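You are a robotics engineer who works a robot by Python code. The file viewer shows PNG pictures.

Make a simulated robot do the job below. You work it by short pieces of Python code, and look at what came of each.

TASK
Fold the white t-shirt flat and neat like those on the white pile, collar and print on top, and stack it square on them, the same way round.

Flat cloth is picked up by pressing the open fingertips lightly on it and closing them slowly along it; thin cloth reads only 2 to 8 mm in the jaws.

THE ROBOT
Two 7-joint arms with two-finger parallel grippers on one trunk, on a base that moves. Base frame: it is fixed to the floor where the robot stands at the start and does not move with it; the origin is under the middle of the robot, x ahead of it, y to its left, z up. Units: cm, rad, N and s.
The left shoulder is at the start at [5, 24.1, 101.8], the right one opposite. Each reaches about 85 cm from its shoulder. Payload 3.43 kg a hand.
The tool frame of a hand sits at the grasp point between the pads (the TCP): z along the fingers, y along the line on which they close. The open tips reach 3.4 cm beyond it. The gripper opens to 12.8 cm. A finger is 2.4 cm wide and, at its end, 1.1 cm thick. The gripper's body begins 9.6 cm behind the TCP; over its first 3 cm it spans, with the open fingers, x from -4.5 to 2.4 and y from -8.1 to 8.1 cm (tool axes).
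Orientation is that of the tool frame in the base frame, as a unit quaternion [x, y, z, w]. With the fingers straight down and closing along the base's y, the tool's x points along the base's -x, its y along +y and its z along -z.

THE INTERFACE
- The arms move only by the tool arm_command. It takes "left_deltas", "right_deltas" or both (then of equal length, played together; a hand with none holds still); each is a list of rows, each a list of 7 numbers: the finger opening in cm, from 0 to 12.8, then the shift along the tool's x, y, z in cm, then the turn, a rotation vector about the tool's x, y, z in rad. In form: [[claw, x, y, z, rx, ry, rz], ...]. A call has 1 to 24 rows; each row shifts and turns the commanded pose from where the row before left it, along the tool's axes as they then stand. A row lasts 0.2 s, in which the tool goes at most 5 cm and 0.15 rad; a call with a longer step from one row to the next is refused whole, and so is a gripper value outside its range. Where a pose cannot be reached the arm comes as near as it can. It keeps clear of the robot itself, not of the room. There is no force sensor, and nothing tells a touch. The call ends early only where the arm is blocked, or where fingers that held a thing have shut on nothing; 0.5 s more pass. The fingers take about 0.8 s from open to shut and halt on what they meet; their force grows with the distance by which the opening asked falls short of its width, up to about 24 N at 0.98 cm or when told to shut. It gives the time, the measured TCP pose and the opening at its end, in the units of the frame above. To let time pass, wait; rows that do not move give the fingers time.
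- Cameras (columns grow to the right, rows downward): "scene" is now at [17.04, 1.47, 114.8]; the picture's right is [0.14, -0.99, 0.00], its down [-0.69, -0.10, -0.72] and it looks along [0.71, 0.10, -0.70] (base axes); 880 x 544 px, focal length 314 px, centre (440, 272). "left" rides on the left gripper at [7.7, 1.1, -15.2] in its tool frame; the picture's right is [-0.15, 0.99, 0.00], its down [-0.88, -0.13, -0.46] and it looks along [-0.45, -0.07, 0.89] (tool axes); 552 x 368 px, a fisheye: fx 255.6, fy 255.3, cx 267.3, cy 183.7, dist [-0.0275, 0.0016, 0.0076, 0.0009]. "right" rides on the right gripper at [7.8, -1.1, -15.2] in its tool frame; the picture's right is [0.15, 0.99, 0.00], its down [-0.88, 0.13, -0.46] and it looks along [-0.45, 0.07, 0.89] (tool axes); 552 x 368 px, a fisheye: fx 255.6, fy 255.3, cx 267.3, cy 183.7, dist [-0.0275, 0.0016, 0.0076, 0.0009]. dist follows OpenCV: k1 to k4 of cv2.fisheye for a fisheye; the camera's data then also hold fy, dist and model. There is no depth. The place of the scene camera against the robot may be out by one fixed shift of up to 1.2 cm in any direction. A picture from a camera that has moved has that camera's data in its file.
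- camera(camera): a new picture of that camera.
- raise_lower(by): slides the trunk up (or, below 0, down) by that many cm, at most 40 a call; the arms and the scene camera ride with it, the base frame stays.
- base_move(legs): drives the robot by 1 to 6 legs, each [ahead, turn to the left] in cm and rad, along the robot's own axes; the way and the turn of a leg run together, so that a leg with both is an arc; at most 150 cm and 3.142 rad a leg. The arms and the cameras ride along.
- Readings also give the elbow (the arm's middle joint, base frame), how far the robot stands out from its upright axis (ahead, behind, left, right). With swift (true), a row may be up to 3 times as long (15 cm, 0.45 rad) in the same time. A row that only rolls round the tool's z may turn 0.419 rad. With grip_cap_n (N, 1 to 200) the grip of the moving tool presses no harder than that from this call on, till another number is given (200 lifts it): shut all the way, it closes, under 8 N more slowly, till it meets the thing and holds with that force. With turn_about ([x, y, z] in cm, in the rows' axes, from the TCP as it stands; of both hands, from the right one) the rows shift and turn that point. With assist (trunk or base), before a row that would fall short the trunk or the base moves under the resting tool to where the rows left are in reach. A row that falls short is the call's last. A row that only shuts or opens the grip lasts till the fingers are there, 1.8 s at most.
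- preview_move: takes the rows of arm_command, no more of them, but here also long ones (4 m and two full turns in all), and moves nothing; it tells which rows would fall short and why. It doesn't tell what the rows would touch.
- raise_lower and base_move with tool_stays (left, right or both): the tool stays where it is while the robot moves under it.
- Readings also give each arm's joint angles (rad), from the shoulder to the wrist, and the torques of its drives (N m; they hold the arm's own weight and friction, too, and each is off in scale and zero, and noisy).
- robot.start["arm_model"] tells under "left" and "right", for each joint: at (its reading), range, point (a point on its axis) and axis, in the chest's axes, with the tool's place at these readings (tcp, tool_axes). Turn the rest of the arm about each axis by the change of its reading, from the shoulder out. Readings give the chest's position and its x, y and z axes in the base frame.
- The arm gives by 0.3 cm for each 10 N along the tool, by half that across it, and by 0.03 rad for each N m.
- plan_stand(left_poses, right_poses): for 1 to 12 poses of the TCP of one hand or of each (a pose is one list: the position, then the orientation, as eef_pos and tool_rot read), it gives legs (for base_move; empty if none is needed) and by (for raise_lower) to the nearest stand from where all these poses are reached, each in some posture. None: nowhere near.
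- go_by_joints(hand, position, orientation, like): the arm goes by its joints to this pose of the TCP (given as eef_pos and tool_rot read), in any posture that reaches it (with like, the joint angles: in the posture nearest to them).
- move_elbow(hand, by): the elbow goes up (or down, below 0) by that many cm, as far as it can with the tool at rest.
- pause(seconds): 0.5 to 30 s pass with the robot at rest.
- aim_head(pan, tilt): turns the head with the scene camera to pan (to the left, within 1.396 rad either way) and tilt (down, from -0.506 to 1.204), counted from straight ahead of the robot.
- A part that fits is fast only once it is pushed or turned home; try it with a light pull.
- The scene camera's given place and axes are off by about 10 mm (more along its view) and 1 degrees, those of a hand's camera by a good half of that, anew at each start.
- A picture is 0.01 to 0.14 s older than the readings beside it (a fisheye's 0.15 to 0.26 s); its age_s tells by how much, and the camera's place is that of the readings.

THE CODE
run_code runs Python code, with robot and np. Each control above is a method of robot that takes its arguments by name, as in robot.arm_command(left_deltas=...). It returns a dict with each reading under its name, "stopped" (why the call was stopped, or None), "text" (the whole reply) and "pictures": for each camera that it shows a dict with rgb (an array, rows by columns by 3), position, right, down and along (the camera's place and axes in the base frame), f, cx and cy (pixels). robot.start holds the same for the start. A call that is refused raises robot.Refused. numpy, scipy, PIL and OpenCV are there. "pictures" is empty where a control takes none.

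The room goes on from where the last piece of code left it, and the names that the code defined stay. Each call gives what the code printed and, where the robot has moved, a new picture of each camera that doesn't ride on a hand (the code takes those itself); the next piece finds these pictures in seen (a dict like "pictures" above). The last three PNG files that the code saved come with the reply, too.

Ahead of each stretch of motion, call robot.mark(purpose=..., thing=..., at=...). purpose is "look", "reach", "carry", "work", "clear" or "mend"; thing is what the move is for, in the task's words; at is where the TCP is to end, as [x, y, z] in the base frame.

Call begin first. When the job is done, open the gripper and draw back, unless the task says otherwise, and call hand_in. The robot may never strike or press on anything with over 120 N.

Request:
begin()

```text
The code runs in /workdir/runs/start0.
time: 0.0
left_eef_pos: [38.23, 21.88, 110.04]
left_tool_rot: [-0.001, 1.0, -0.001, 0.0]
left_grip_width: 12.81
left_joint angles: [2.731, 0.623, -2.161, 1.566, -0.702, 1.799, -2.379]
left_joint torques: [9.68, -2.42, 3.37, -3.87, 0.03, 0.0, -0.03]
left_elbow: [16.4, 40.9, 125.3]
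right_eef_pos: [35.26, -11.98, 108.11]
right_tool_rot: [-0.001, 1.0, 0.0, 0.0]
right_grip_width: 12.81
right_joint angles: [2.615, 0.49, -1.923, 1.655, -0.668, 1.716, -2.082]
right_joint torques: [7.58, -0.64, 4.46, -4.46, 0.14, 0.1, -0.1]
right_elbow: [19.8, -37.1, 125.8]
trunk travel left (down, up): [-18.9, 21.2]
robot x, y, heading: [0.07, 0.12, -0.002]
stands out: [43.0, 28.0, 48.0, 44.0]
chest position: [-0.0, 0.0, 101.79]
chest axes: [[1.0, 0.0, 0.0], [0.0, 1.0, 0.0], [0.0, 0.0, 1.0]]
head pan, tilt: [0.145, 0.77]
at 0 s; pictures: scene
```

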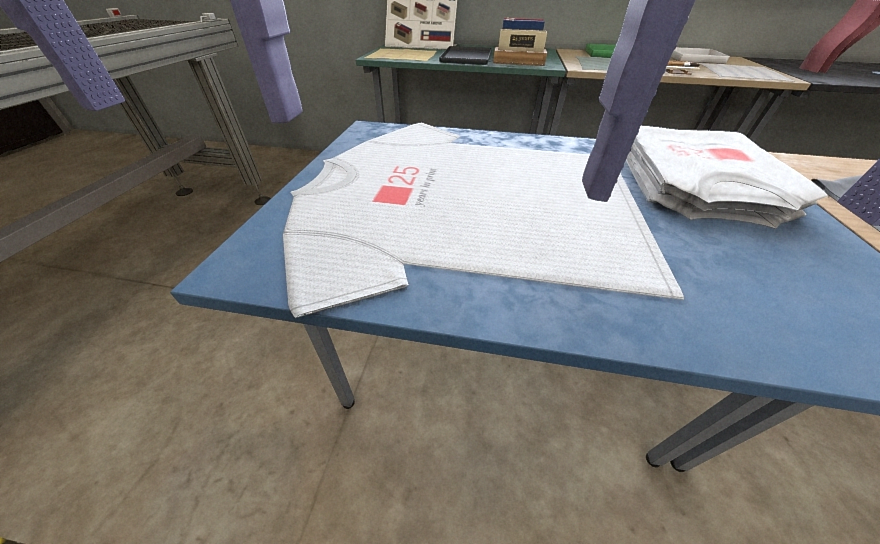

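```python
from PIL import Image
import cv2, json
print(robot.start.keys())
for k,v in robot.start.items():
    if k not in ('pictures','text'): print(k, v)
P={}
for c in ['scene','left','right']:
    r=robot.camera(camera=c)
    p=r['pictures'][c]; P[c]=p
    print(c,{k:v for k,v in p.items() if k!='rgb'})
    im=Image.fromarray(p['rgb'])
    im.resize((im.width*2,im.height*2),Image.LANCZOS).save(f'{c}0.png')
```

```text
dict_keys(['stopped', 'text', 'time', 'left_eef_pos', 'left_tool_rot', 'left_grip_width', 'left_joint angles', 'left_joint torques', 'left_elbow', 'right_eef_pos', 'right_tool_rot', 'right_grip_width', 'right_joint angles', 'right_joint torques', 'right_elbow', 'trunk travel left (down, up)', 'robot x, y, heading', 'stands out', 'chest position', 'chest axes', 'head pan, tilt', 'pictures', 'arm_model'])
stopped None
time 0.0
left_eef_pos [38.23, 21.88, 110.04]
left_tool_rot [-0.001, 1.0, -0.001, 0.0]
left_grip_width 12.81
left_joint angles [2.731, 0.623, -2.161, 1.566, -0.702, 1.799, -2.379]
left_joint torques [9.68, -2.42, 3.37, -3.87, 0.03, 0.0, -0.03]
left_elbow [16.4, 40.9, 125.3]
right_eef_pos [35.26, -11.98, 108.11]
right_tool_rot [-0.001, 1.0, 0.0, 0.0]
right_grip_width 12.81
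right_joint angles [2.615, 0.49, -1.923, 1.655, -0.668, 1.716, -2.082]
right_joint torques [7.58, -0.64, 4.46, -4.46, 0.14, 0.1, -0.1]
right_elbow [19.8, -37.1, 125.8]
trunk travel left (down, up) [-18.9, 21.2]
robot x, y, heading [0.07, 0.12, -0.002]
stands out [43.0, 28.0, 48.0, 44.0]
chest position [-0.0, 0.0, 101.79]
chest axes [[1.0, 0.0, 0.0], [0.0, 1.0, 0.0], [0.0, 0.0, 1.0]]
head pan, tilt [0.145, 0.77]
arm_model {'left': {'at': [2.73214, 0.62378, -2.16107, 1.56504, -0.7011, 1.79961, -2.37958], 'range': [[-1.15192, 2.96706], [-0.40143, 2.56563], [-2.56563, 2.56563], [0.03491, 2.51327], [-2.86234, 2.86234], [-2.00713, 2.00713], [-3.00197, 3.00197]], 'point': [[5.0, 17.68, 0.0], [5.0, 24.12, 0.0], [8.01, 29.55, 6.92], [16.43, 40.87, 23.53], [23.84, 35.61, 27.2], [38.23, 21.92, 31.85], [38.23, 21.91, 26.35]], 'axis': [[0.0, -1.0, 0.0], [-0.9173, 0.0, 0.3981], [-0.3232, -0.5841, -0.7446], [0.6327, 0.4518, -0.629], [-0.7056, 0.671, -0.2277], [0.6893, 0.7244, -0.0012], [0.0002, 0.0015, 1.0]], 'slides': [False, False, False, False, False, False, False], 'tcp': [38.23, 21.88, 8.25], 'tool_axes': [[-1.0, -0.0014, 0.0002], [-0.0014, 1.0, -0.0015], [-0.0002, -0.0015, -1.0]]}, 'right': {'at': [2.61433, 0.49131, -1.92353, 1.6544, -0.66898, 1.71601, -2.08148], 'range': [[-1.15192, 2.96706], [-0.40143, 2.56563], [-2.56563, 2.56563], [0.03491, 2.51327], [-2.86234, 2.86234], [-2.00713, 2.00713], [-3.00197, 3.00197]], 'point': [[5.0, -17.67, 0.0], [5.0, -24.11, 0.0], [9.13, -28.5, 7.09], [19.79, -37.08, 24.04], [25.4, -29.59, 26.98], [35.24, -11.97, 29.92], [35.24, -11.97, 24.42]], 'axis': [[0.0, -1.0, 0.0], [0.8642, 0.0, -0.5031], [0.4436, -0.4717, 0.762], [-0.729, 0.3047, 0.613], [0.4825, 0.8639, 0.1444], [-0.873, 0.4877, -0.0009], [0.0006, -0.0007, -1.0]], 'slides': [False, False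, False, False, False, False, False], 'tcp': [35.25, -11.98, 6.32], 'tool_axes': [[-1.0, -0.0012, -0.0006], [-0.0012, 1.0, -0.0007], [0.0006, -0.0007, -1.0]]}}
scene {'position': array([ 17.04,   1.47, 114.8 ]), 'right': array([ 0.1442, -0.9895,  0.    ]), 'down': array([-0.6888, -0.1004, -0.718 ]), 'along': array([ 0.7105,  0.1036, -0.696 ]), 'f': 314.4, 'cx': 440.0, 'cy': 272.0, 'age_s': 0.026}
left {'position': array([ 30.45,  23.02, 125.36]), 'right': array([ 0.1454,  0.9893, -0.0019]), 'down': array([ 0.881 , -0.1286,  0.4554]), 'along': array([ 0.4502, -0.0679, -0.8903]), 'f': 255.6, 'cx': 267.3, 'cy': 183.7, 'fy': 255.3, 'dist': array([-0.0275,  0.0016,  0.0076,  0.0009]), 'model': 'fisheye', 'age_s': 0.209}
right {'position': array([ 27.55, -13.12, 123.44]), 'right': array([-0.1474,  0.989 , -0.0012]), 'down': array([0.8804, 0.1318, 0.4557]), 'along': array([ 0.4508,  0.0661, -0.8902]), 'f': 255.6, 'cx': 267.3, 'cy': 183.7, 'fy': 255.3, 'dist': array([-0.0275,  0.0016,  0.0076,  0.0009]), 'model': 'fisheye', 'age_s': 0.162}
at 0 s; pictures: scene0.png, left0.png, right0.png
```

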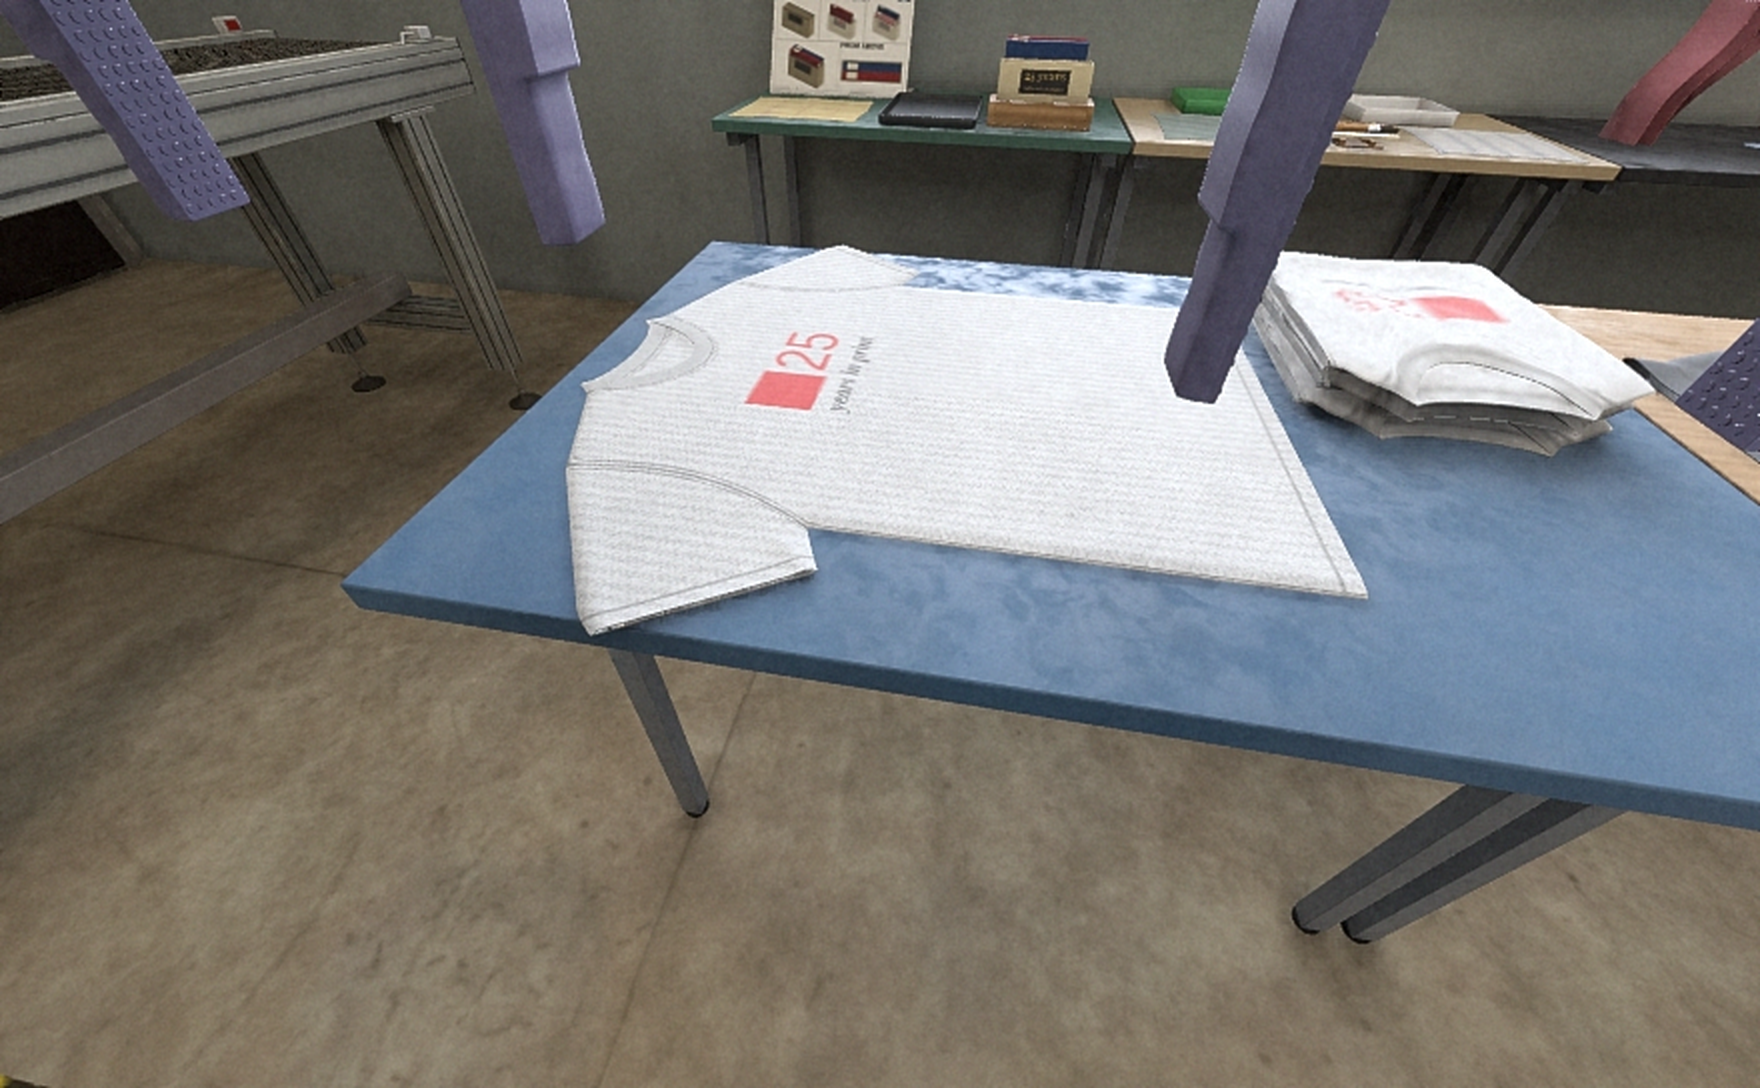

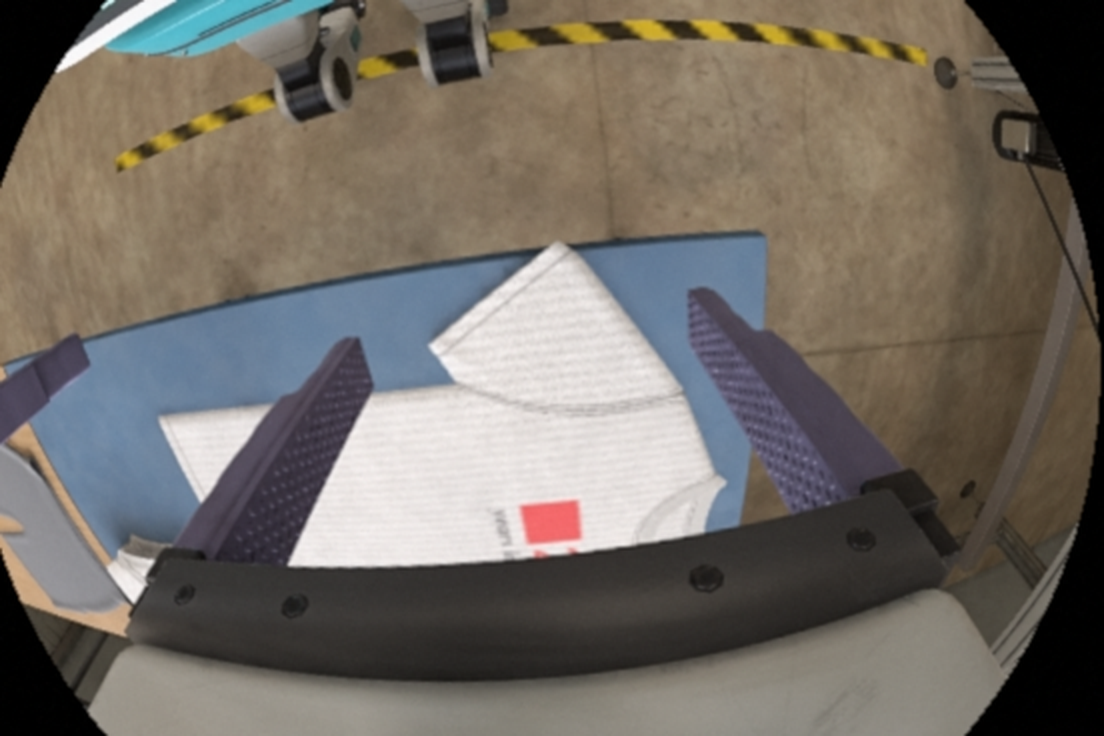

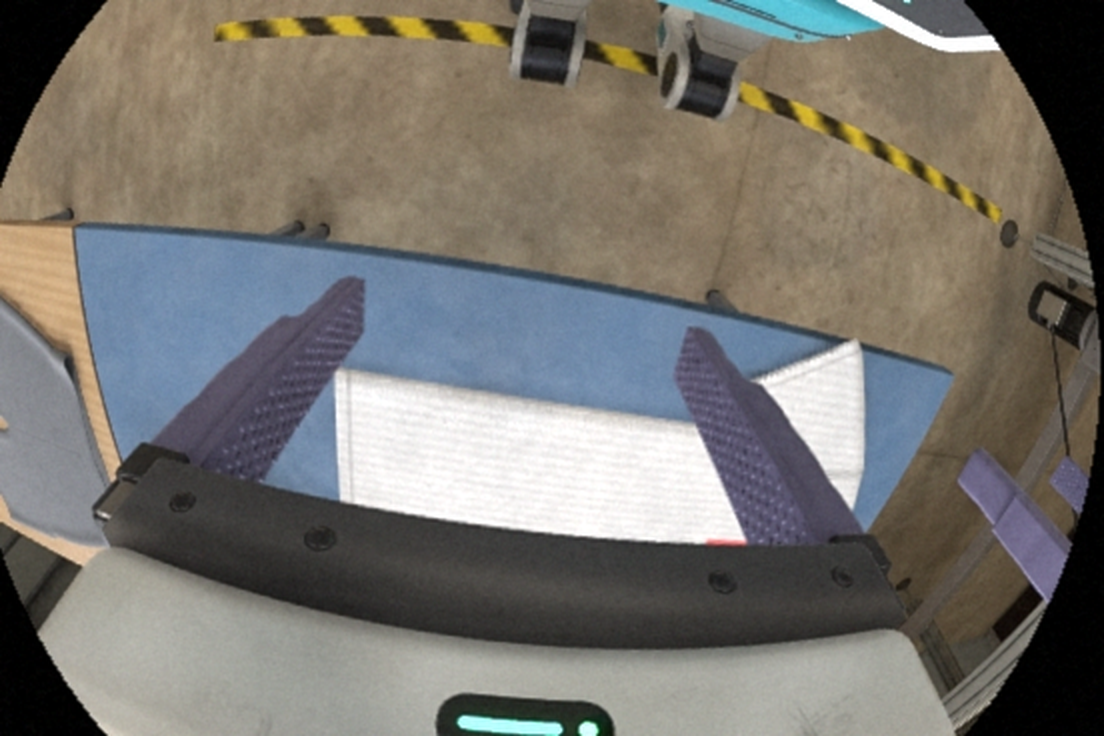

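```python
def ray(p,u,v):
    if p.get('model')=='fisheye':
        K=np.array([[p['f'],0,p['cx']],[0,p['fy'],p['cy']],[0,0,1]])
        xd=(u-p['cx'])/p['f']; yd=(v-p['cy'])/p['fy']
        td=np.hypot(xd,yd); k=p['dist']; t=td
        for _ in range(20):
            t=td/(1+k[0]*t**2+k[1]*t**4+k[2]*t**6+k[3]*t**8)
        s=np.sin(t)/max(td,1e-9)
        d=np.array([xd*s,yd*s,np.cos(t)])
    else:
        d=np.array([(u-p['cx'])/p['f'],(v-p['cy'])/p['f'],1.])
    D=d[0]*p['right']+d[1]*p['down']+d[2]*p['along']
    return np.array(p['position']),D/np.linalg.norm(D)
def proj(p,X):
    X=np.asarray(X,float)-p['position']
    x=X@p['right'];y=X@p['down'];z=X@p['along']
    if p.get('model')=='fisheye':
        r=np.hypot(x,y);t=np.arctan2(r,z);k=p['dist']
        td=t*(1+k[0]*t**2+k[1]*t**4+k[2]*t**6+k[3]*t**8)
        s=td/np.maximum(r,1e-9)
        return np.stack([p['cx']+p['f']*x*s,p['cy']+p['fy']*y*s],-1)
    return np.stack([p['cx']+p['f']*x/z,p['cy']+p['f']*y/z],-1)
def onz(p,u,v,z):
    o,d=ray(p,u,v); return o+d*(z-o[2])/d[2]
def tri(obs):
    A=np.zeros((3,3));b=np.zeros(3);R=[]
    for p,u,v in obs:
        o,d=ray(p,u,v);M=np.eye(3)-np.outer(d,d);A+=M;b+=M@o;R.append((o,d))
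    X=np.linalg.solve(A,b)
    return X,[round(float(np.linalg.norm(np.cross(X-o,d))),2) for o,d in R]
np.set_printoptions(precision=2,suppress=True)
S,L,Rr=P['scene'],P['left'],P['right']
def h(p,u,v): return (p,u/2-.25,v/2-.25)
print('tablecorner',tri([h(S,343,582),h(L,766,236),h(Rr,951,373)]))
print('sleeve tip',tri([h(S,592,634),h(L,560,241),h(Rr,857,340)]))
print('hem',tri([h(S,1367,597),h(L,160,416),h(Rr,338,367)]))
print('sleeve in',tri([h(S,817,570),h(L,429,346)]))
print('shoulder seam',tri([h(S,567,465),h(L,683,393),h(Rr,864,470)]))
print('collar',tri([h(S,583,386),h(L,726,481)]))
print('LR only', tri([h(L,766,236),h(Rr,951,373)]),tri([h(L,560,241),h(Rr,857,340)]),tri([h(L,160,416),h(Rr,338,367)]))
im=Image.fromarray(S['rgb']).crop((600,100,860,250)).resize((1560,900),Image.BICUBIC); im.save('pile.png')
```

```text
tablecorner (array([42.23, 43.67, 80.47]), [1.07, 0.22, 0.89])
sleeve tip (array([40.63, 23.95, 80.73]), [0.72, 0.35, 0.41])
hem (array([ 52.29, -29.47,  80.61]), [0.55, 0.76, 0.23])
sleeve in (array([48.33, 10.37, 81.5 ]), [0.57, 0.57])
shoulder seam (array([57.59, 34.59, 81.  ]), [0.78, 0.45, 0.52])
collar (array([70.13, 39.87, 81.64]), [0.41, 0.41])
LR only (array([42.71, 44.12, 79.03]), [0.01, 0.01]) (array([40.84, 23.65, 80.56]), [0.0, 0.0]) (array([ 52.08, -29.15,  81.44]), [0.44, 0.44])
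at 0 s; pictures: pile.png
```

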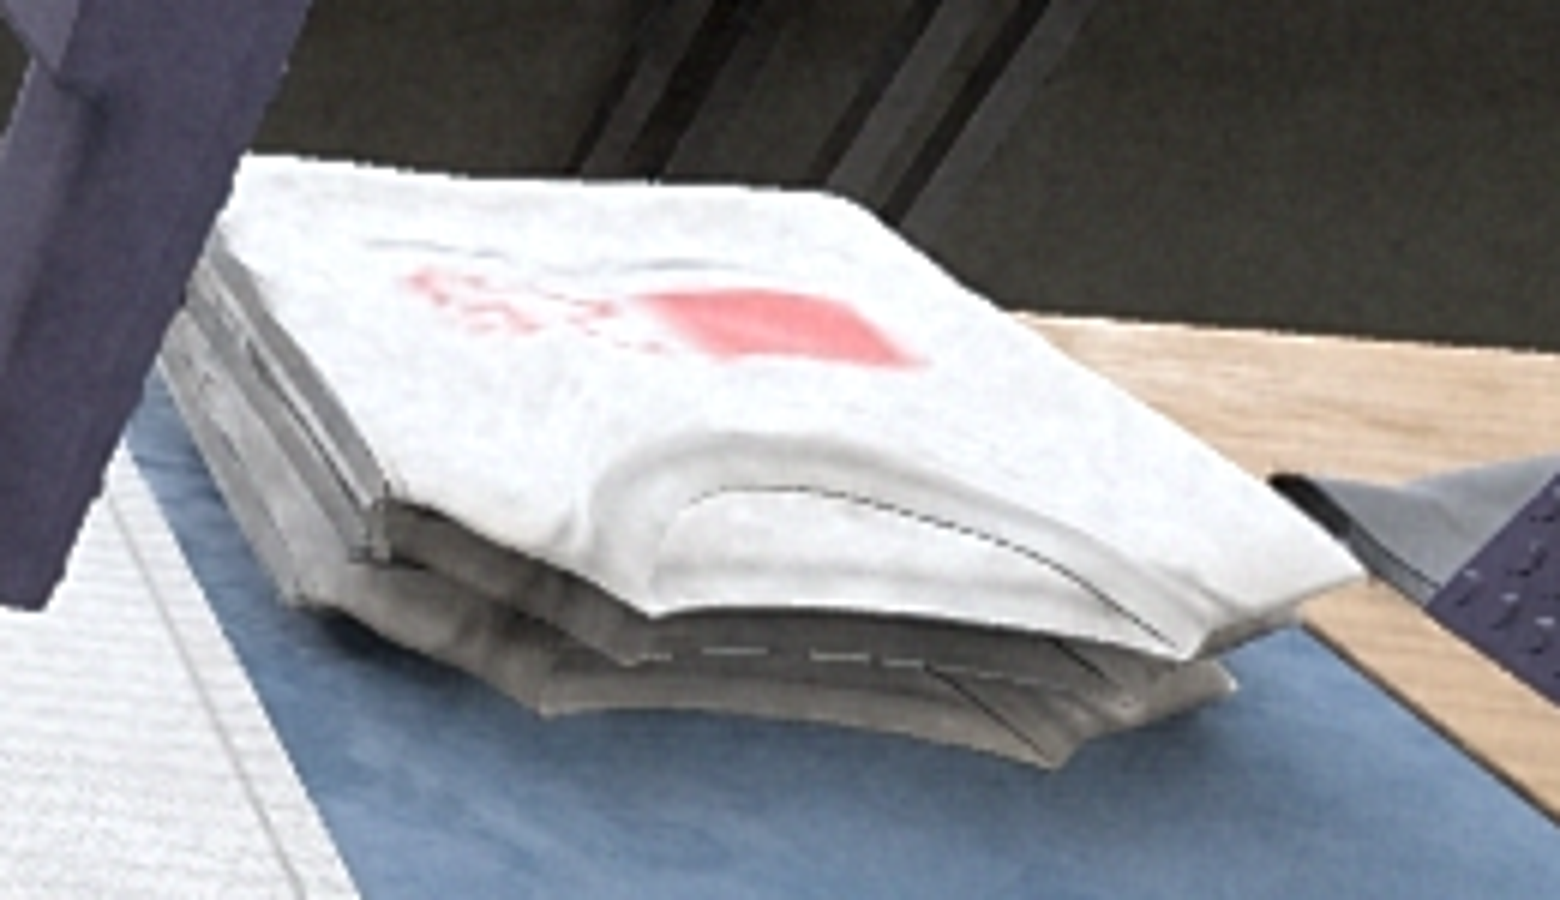

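```python
def topview(p,z,xr=(30,135),yr=(-85,55),s=10,name=None,grid=10):
    xs=np.arange(xr[1],xr[0],-1/s); ys=np.arange(yr[1],yr[0],-1/s)
    X,Y=np.meshgrid(xs,ys,indexing='ij')
    uv=proj(p,np.stack([X,Y,np.full_like(X,z)],-1)).astype(np.float32)
    im=cv2.remap(p['rgb'],uv[...,0],uv[...,1],cv2.INTER_CUBIC)
    im=np.ascontiguousarray(im)
    if grid:
        ov=im.copy()
        for x in range(int(np.ceil(xr[0]/grid))*grid,int(xr[1])+1,grid):
            r=int((xr[1]-x)*s); cv2.line(ov,(0,r),(im.shape[1],r),(255,255,0),1); cv2.putText(im,str(x),(2,r-2),0,.5,(255,0,0),1); cv2.putText(ov,str(x),(2,r-2),0,.5,(255,0,0),1)
        for y in range(int(np.ceil(yr[0]/grid))*grid,int(yr[1])+1,grid):
            c=int((yr[1]-y)*s); cv2.line(ov,(c,0),(c,im.shape[0]),(255,255,0),1); cv2.putText(im,str(y),(c+2,12),0,.5,(255,0,0),1); cv2.putText(ov,str(y),(c+2,12),0,.5,(255,0,0),1)
        im=cv2.addWeighted(im,.6,ov,.4,0)
    if name: Image.fromarray(im).save(name)
    return im
topview(S,80.5,name='top.png');
topview(L,80.5,name='topL.png',xr=(30,100));
topview(Rr,80.5,name='topR.png',xr=(30,100));
```

```text
at 0 s; pictures: top.png, topL.png, topR.png
```

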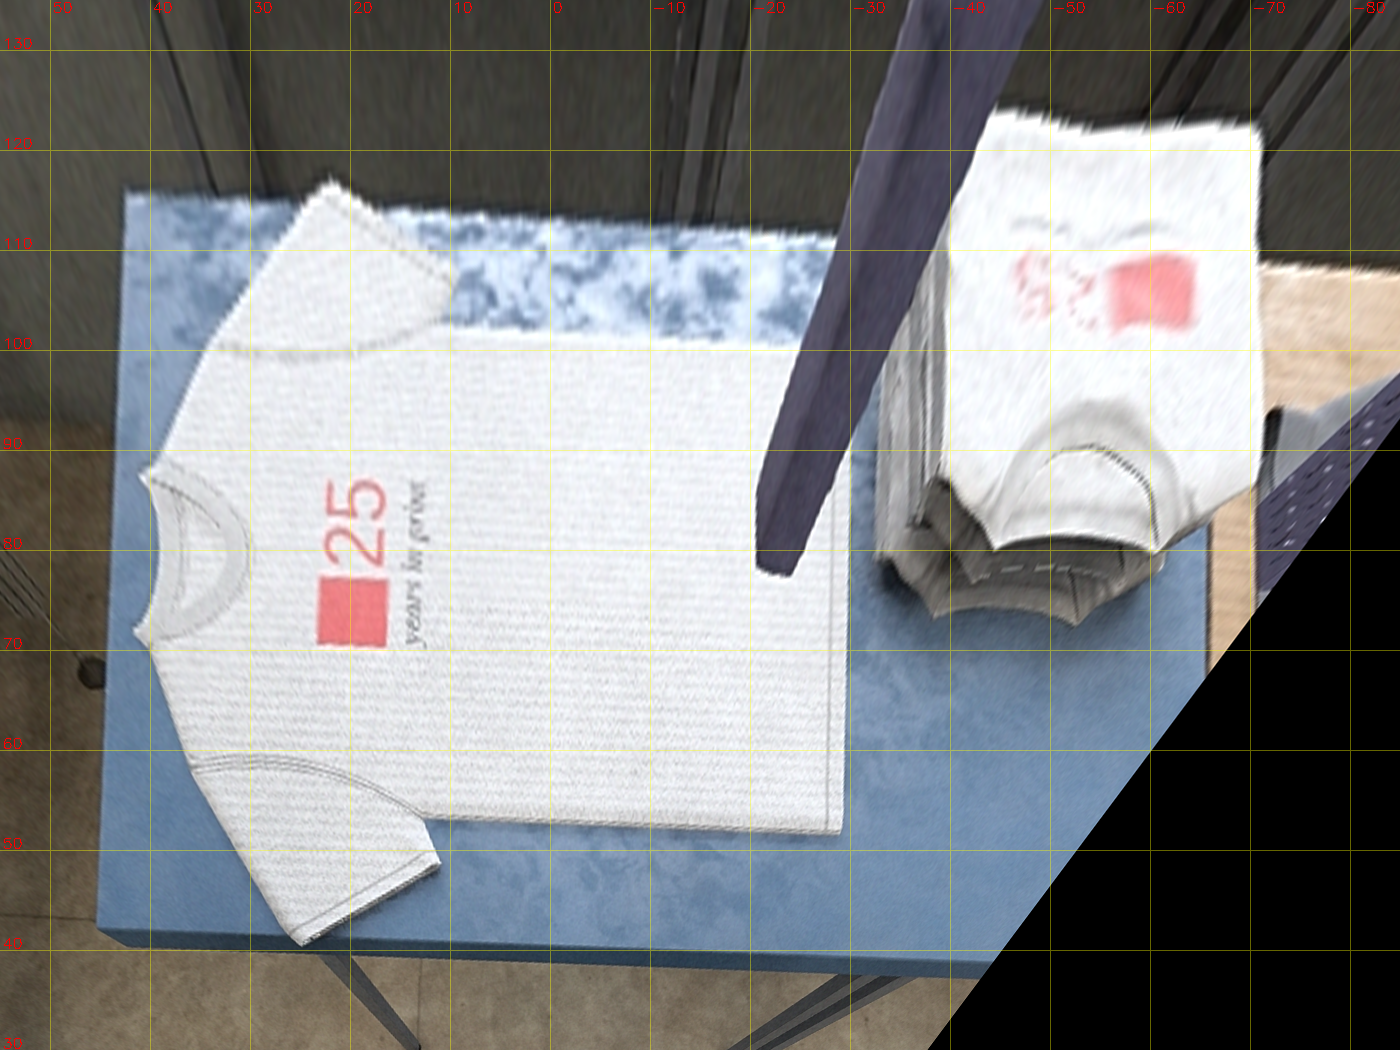

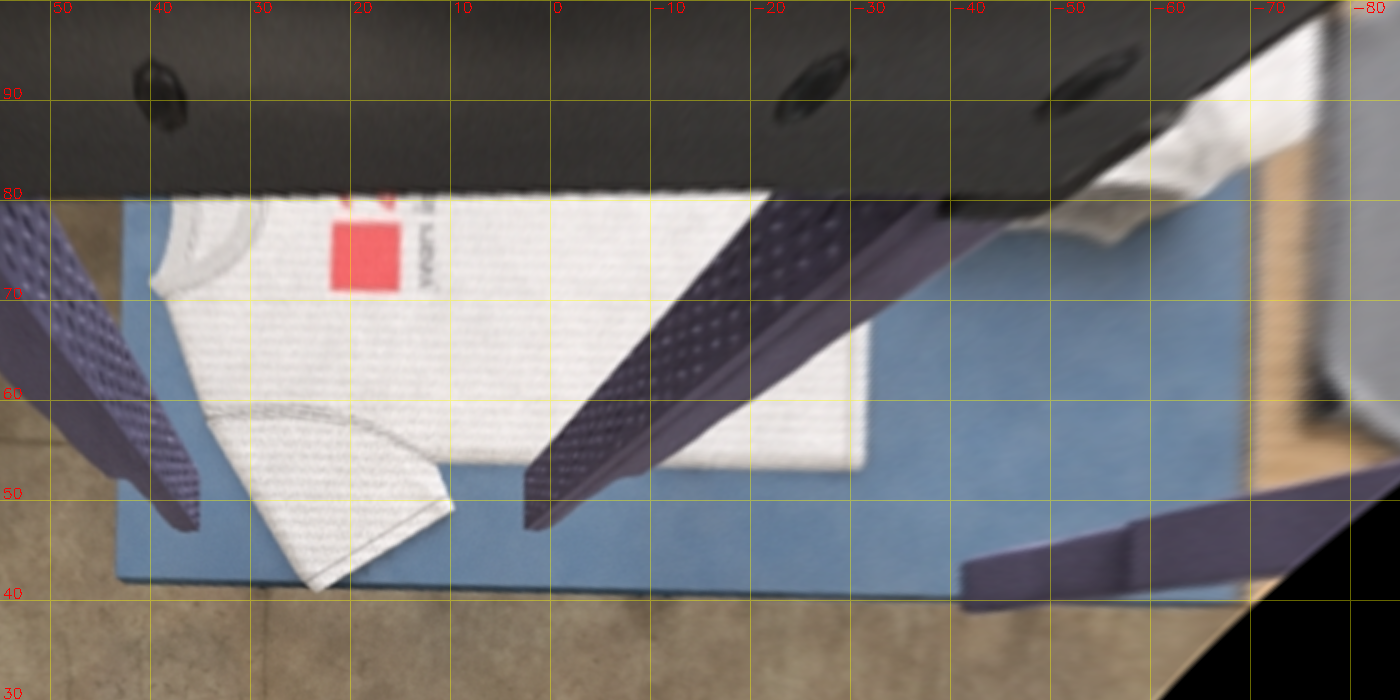

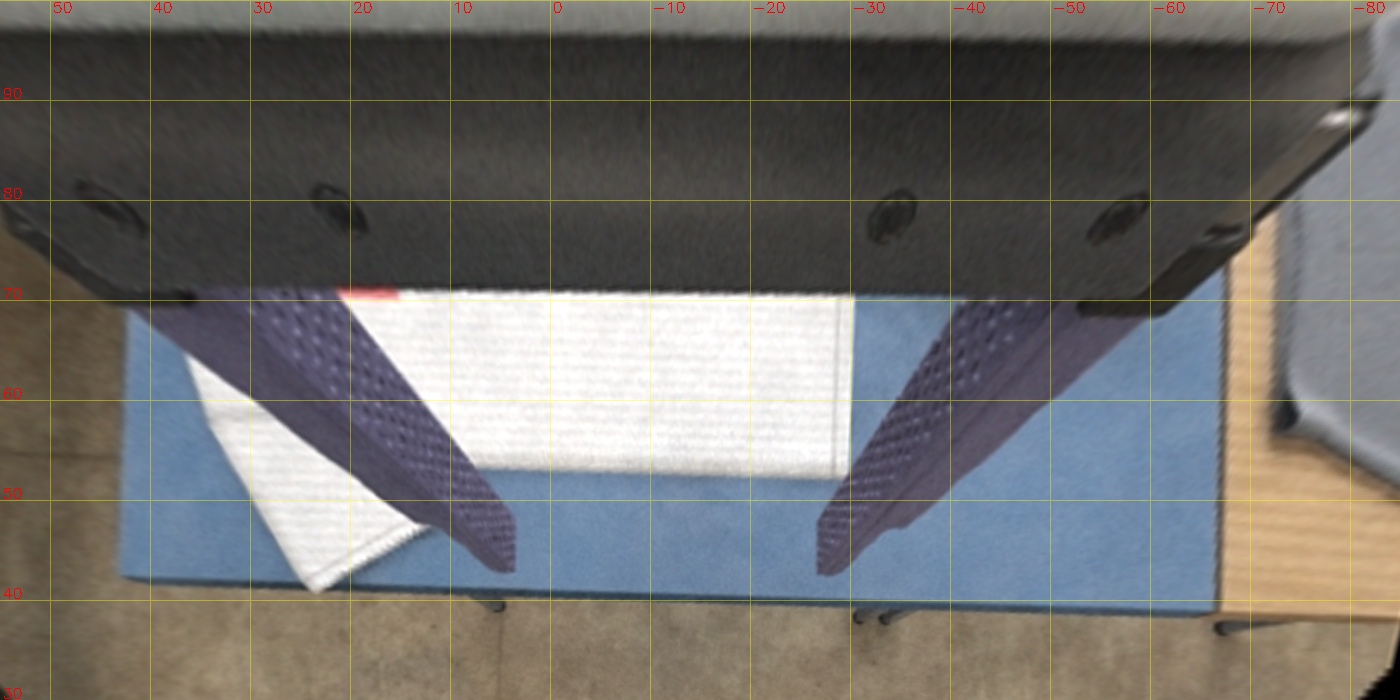

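```python
from scipy.spatial.transform import Rotation as Rot
print('wheels',tri([h(L,455,60),h(Rr,700,90)]),tri([h(L,312,95),h(Rr,548,55)]))
print('teal', tri([h(L,105,45),h(Rr,850,35)]))
R0=Rot.from_quat([0,1,0,0])
def ori(yaw=0,tilt=0,roll=0):
    # yaw about world z; tilt: fingers lean toward +x (world); 
    return Rot.from_rotvec([0,-np.radians(tilt),0])*Rot.from_rotvec([np.radians(roll),0,0])*Rot.from_rotvec([0,0,np.radians(yaw)])*R0
print(ori(0,45).as_matrix())
def pose(p,R): return list(map(float,p))+list(map(float,R.as_quat()))
for x in [70,80,85,90,95,100]:
    try:
        r=robot.plan_stand(left_poses=[pose([x,30,83],ori())],right_poses=[pose([x,-25,83],ori())])
        print(x,r['text'])
    except Exception as e: print(x,e)
for x,t in [(100,45),(105,45),(105,70),(108,80)]:
    try:
        r=robot.plan_stand(left_poses=[pose([x,-35,88],ori(0,t))],right_poses=[pose([x,-59,88],ori(0,t))])
        print(x,t,r['text'])
    except Exception as e: print(x,e)
```

```text
wheels (array([16.16, 11.91, 40.36]), [0.43, 0.43]) (array([ 15.82, -13.06,  41.46]), [0.47, 0.47])
teal (array([ 18.83,   0.26, 102.18]), [0.51, 0.51])
[[-0.71  0.    0.71]
 [ 0.    1.    0.  ]
 [-0.71  0.   -0.71]]
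70 legs: [[22.5, 0.0]]
by: 0.0
80 legs: [[22.5, 0.0]]
by: 0.0
85 legs: [[22.5, 0.0]]
by: 0.0
90 legs: None
by: None
95 legs: None
by: None
100 legs: None
by: None
100 45 legs: [[0.0, -1.107], [50.31, 0.0], [0.0, 1.107]]
by: 0.0
105 45 legs: None
by: None
105 70 legs: [[0.0, -1.107], [50.31, 0.0], [0.0, 1.107]]
by: 0.0
108 80 legs: None
by: None
at 0 s; pictures: scene
```

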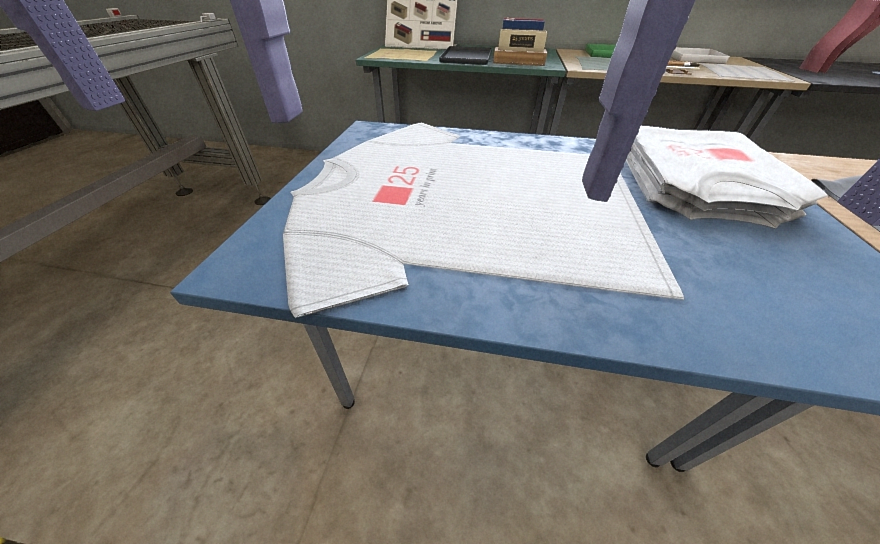

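```python
import pickle, time
VIEWS=[]
def snap(tag,cams=('scene','left','right')):
    out={}
    for c in cams:
        r=robot.camera(camera=c); out[c]=r['pictures'][c]
    st={k:v for k,v in r.items() if k not in('pictures','text')}
    VIEWS.append(dict(tag=tag,pics=out,st=st)); 
    return out
def show(r,keys=('time','stopped','left_eef_pos','left_tool_rot','left_grip_width','right_eef_pos','right_tool_rot','right_grip_width','left_joint angles','right_joint angles','left_joint torques','right_joint torques','left_elbow','right_elbow','chest position','robot x, y, heading','stands out')):
    for k in keys:
        if k in r: print(k,r[k])
def save(p,name,s=2,crop=None):
    im=Image.fromarray(p['rgb'])
    if crop: im=im.crop(crop)
    im.resize((int(im.width*s),int(im.height*s)),Image.LANCZOS).save(name)
snap('start')
robot.mark(purpose='reach',thing='white t-shirt',at=[58,22,123])
r=robot.raise_lower(by=13); snap('raised')
r=robot.base_move(legs=[[20,0]]); snap('fwd')
r=robot.aim_head(pan=0.0,tilt=0.92); show(r)
V=snap('fwd_head')
save(V['scene'],'s.png');save(V['left'],'l.png');save(V['right'],'r.png')
```

```text
time 5.2
stopped None
left_eef_pos [58.29, 21.75, 123.03]
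left_tool_rot [0.001, 1.0, -0.001, 0.0]
left_grip_width 12.81
right_eef_pos [55.2, -12.1, 121.14]
right_tool_rot [0.001, 1.0, 0.0, 0.0]
right_grip_width 12.81
left_joint angles [2.731, 0.623, -2.161, 1.562, -0.702, 1.801, -2.381]
right_joint angles [2.616, 0.49, -1.925, 1.651, -0.667, 1.717, -2.084]
left_joint torques [9.71, -2.47, 3.45, -4.12, 0.02, 0.03, -0.07]
right_joint torques [7.39, -0.86, 4.39, -4.65, 0.11, 0.04, -0.13]
left_elbow [36.5, 40.8, 138.3]
right_elbow [39.6, -37.1, 138.8]
chest position [19.99, -0.01, 114.72]
robot x, y, heading [19.89, -0.2, -0.004]
stands out [43.0, 28.0, 48.0, 44.0]
at 5 s; pictures: scene, s.png, l.png, r.png
```

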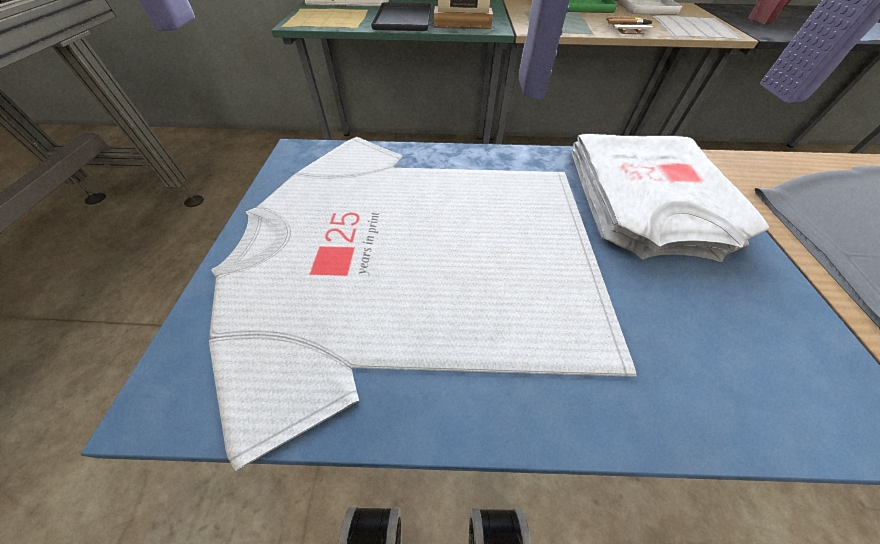

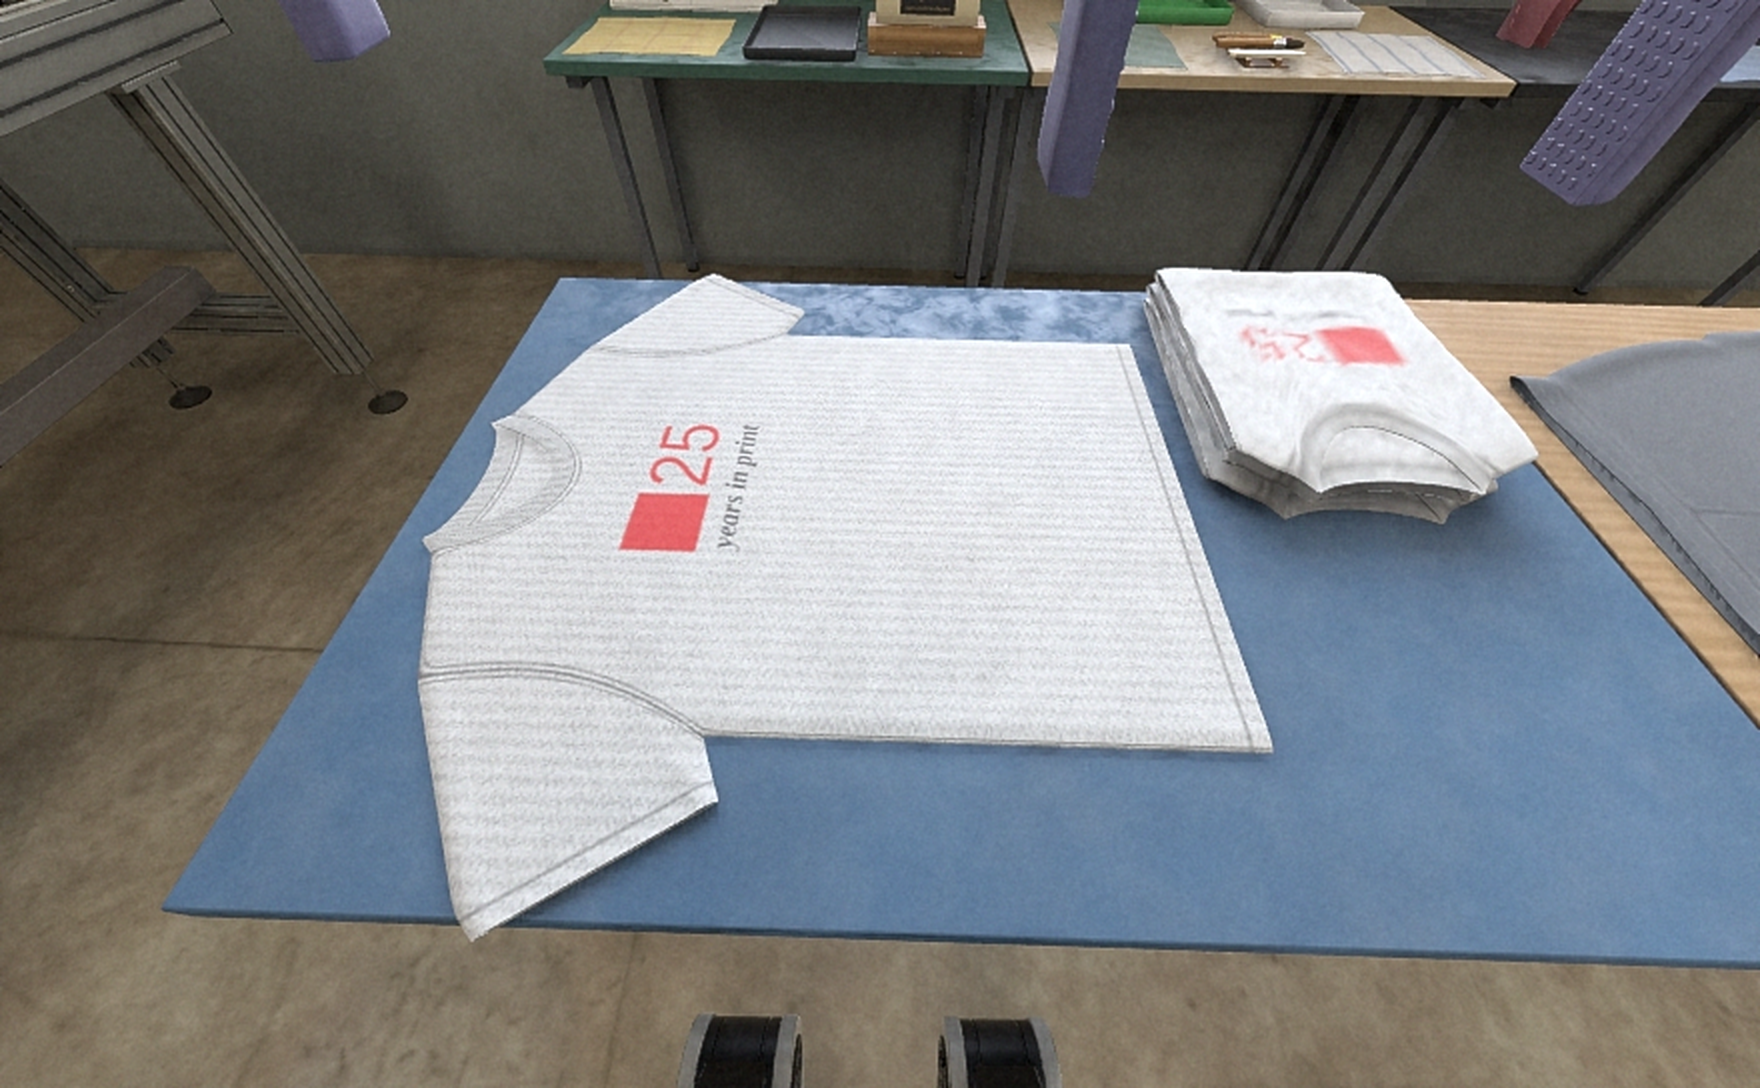

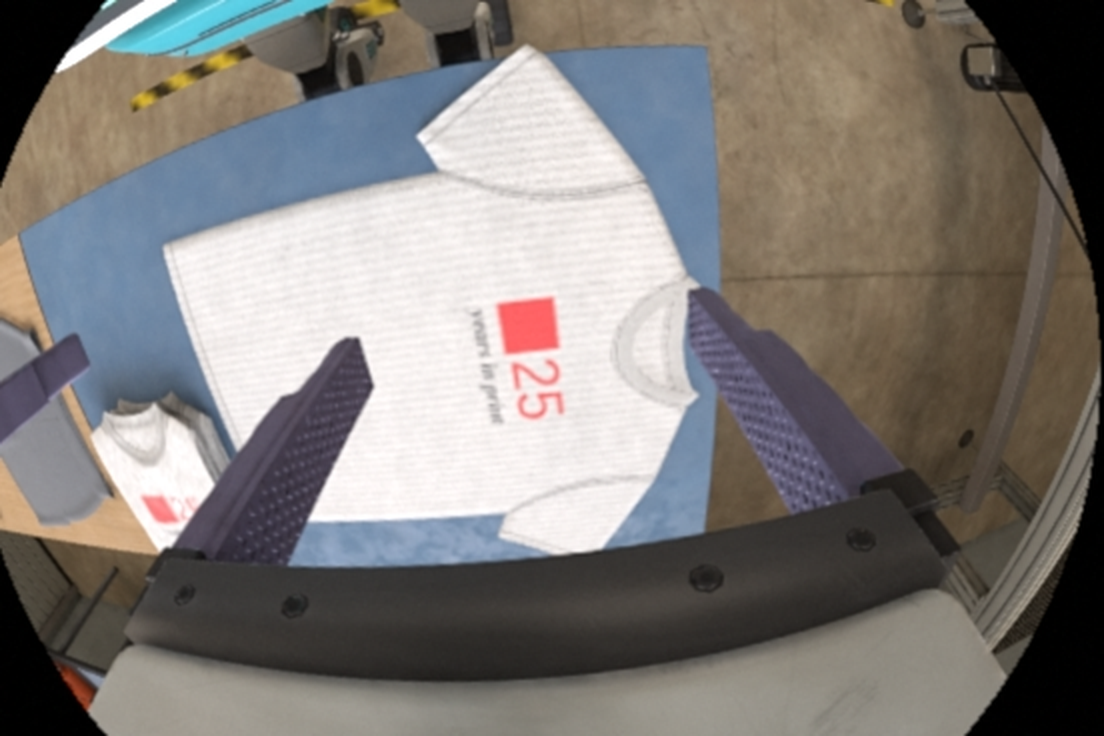

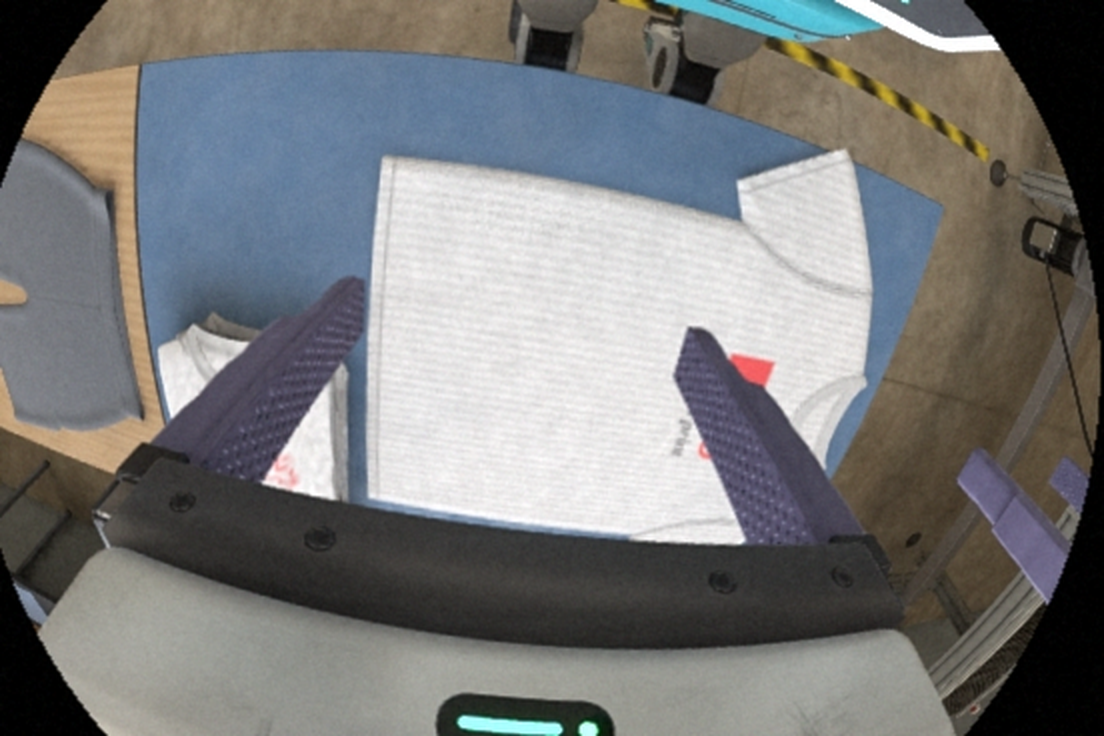

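```python
Sc=VIEWS[-1]['pics']['scene']
feat={'tabNL':(163,909),'tabFL':(559,278),'slvTip':(472,940),'slvIn':(718,800),'pitN':(706,737),'hemN':(1273,751),'hemF':(1130,346),
'shN':(419,683),'colN':(423,540),'colF':(494,422),'sq1':(619,549),'sq2':(695,550),'sq3':(709,495),'sq4':(638,493),'slvInF':(804,312),'slvTipF':(716,274),'shF':(590,349),'n25':(685,455),'colB':(580,465)}
def patch(p,C,half=3.0,s=8):
    g=np.arange(-half*s,half*s+1)/s
    X,Y=np.meshgrid(C[0]-g,C[1]-g,indexing='ij')
    uv=proj(p,np.stack([X,Y,np.full_like(X,C[2])],-1)).astype(np.float32)
    return cv2.remap(p['rgb'],uv[...,0],uv[...,1],cv2.INTER_CUBIC),uv
obs=[]
pics=[(v['tag'],c,p,v['st']) for v in VIEWS for c,p in v['pics'].items() if not (v['tag']=='fwd' and c!='scene')]
rows=[]
for n,(u,v) in feat.items():
    C=onz(Sc,u/2-.25,v/2-.25,80.5)
    T,_=patch(Sc,C,2.5); row=[]
    for i,(tag,c,p,st) in enumerate(pics):
        I,uv=patch(p,C,6)
        res=cv2.matchTemplate(cv2.GaussianBlur(I,(0,0),1.2),cv2.GaussianBlur(T,(0,0),1.2),cv2.TM_CCOEFF_NORMED)
        _,mx,_,(j,k)=cv2.minMaxLoc(res)
        ok=mx>0.88 and 0<j<res.shape[1]-1 and 0<k<res.shape[0]-1
        D=C+np.array([-(k-28)/8,-(j-28)/8,0])
        if ok: obs.append((n,i,proj(p,D),mx))
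        I=I.copy(); cv2.circle(I,(j+20,k+20),2,(0,255,0) if ok else (255,0,0),-1); row.append(I)
    rows.append(np.vstack(row))
Image.fromarray(np.hstack(rows)).save('m.png')
print(len(obs),[(t,c) for t,c,_,_ in pics])
```

```text
124 [('start', 'scene'), ('start', 'left'), ('start', 'right'), ('raised', 'scene'), ('raised', 'left'), ('raised', 'right'), ('fwd', 'scene'), ('fwd_head', 'scene'), ('fwd_head', 'left'), ('fwd_head', 'right')]
at 5 s; pictures: m.png
```

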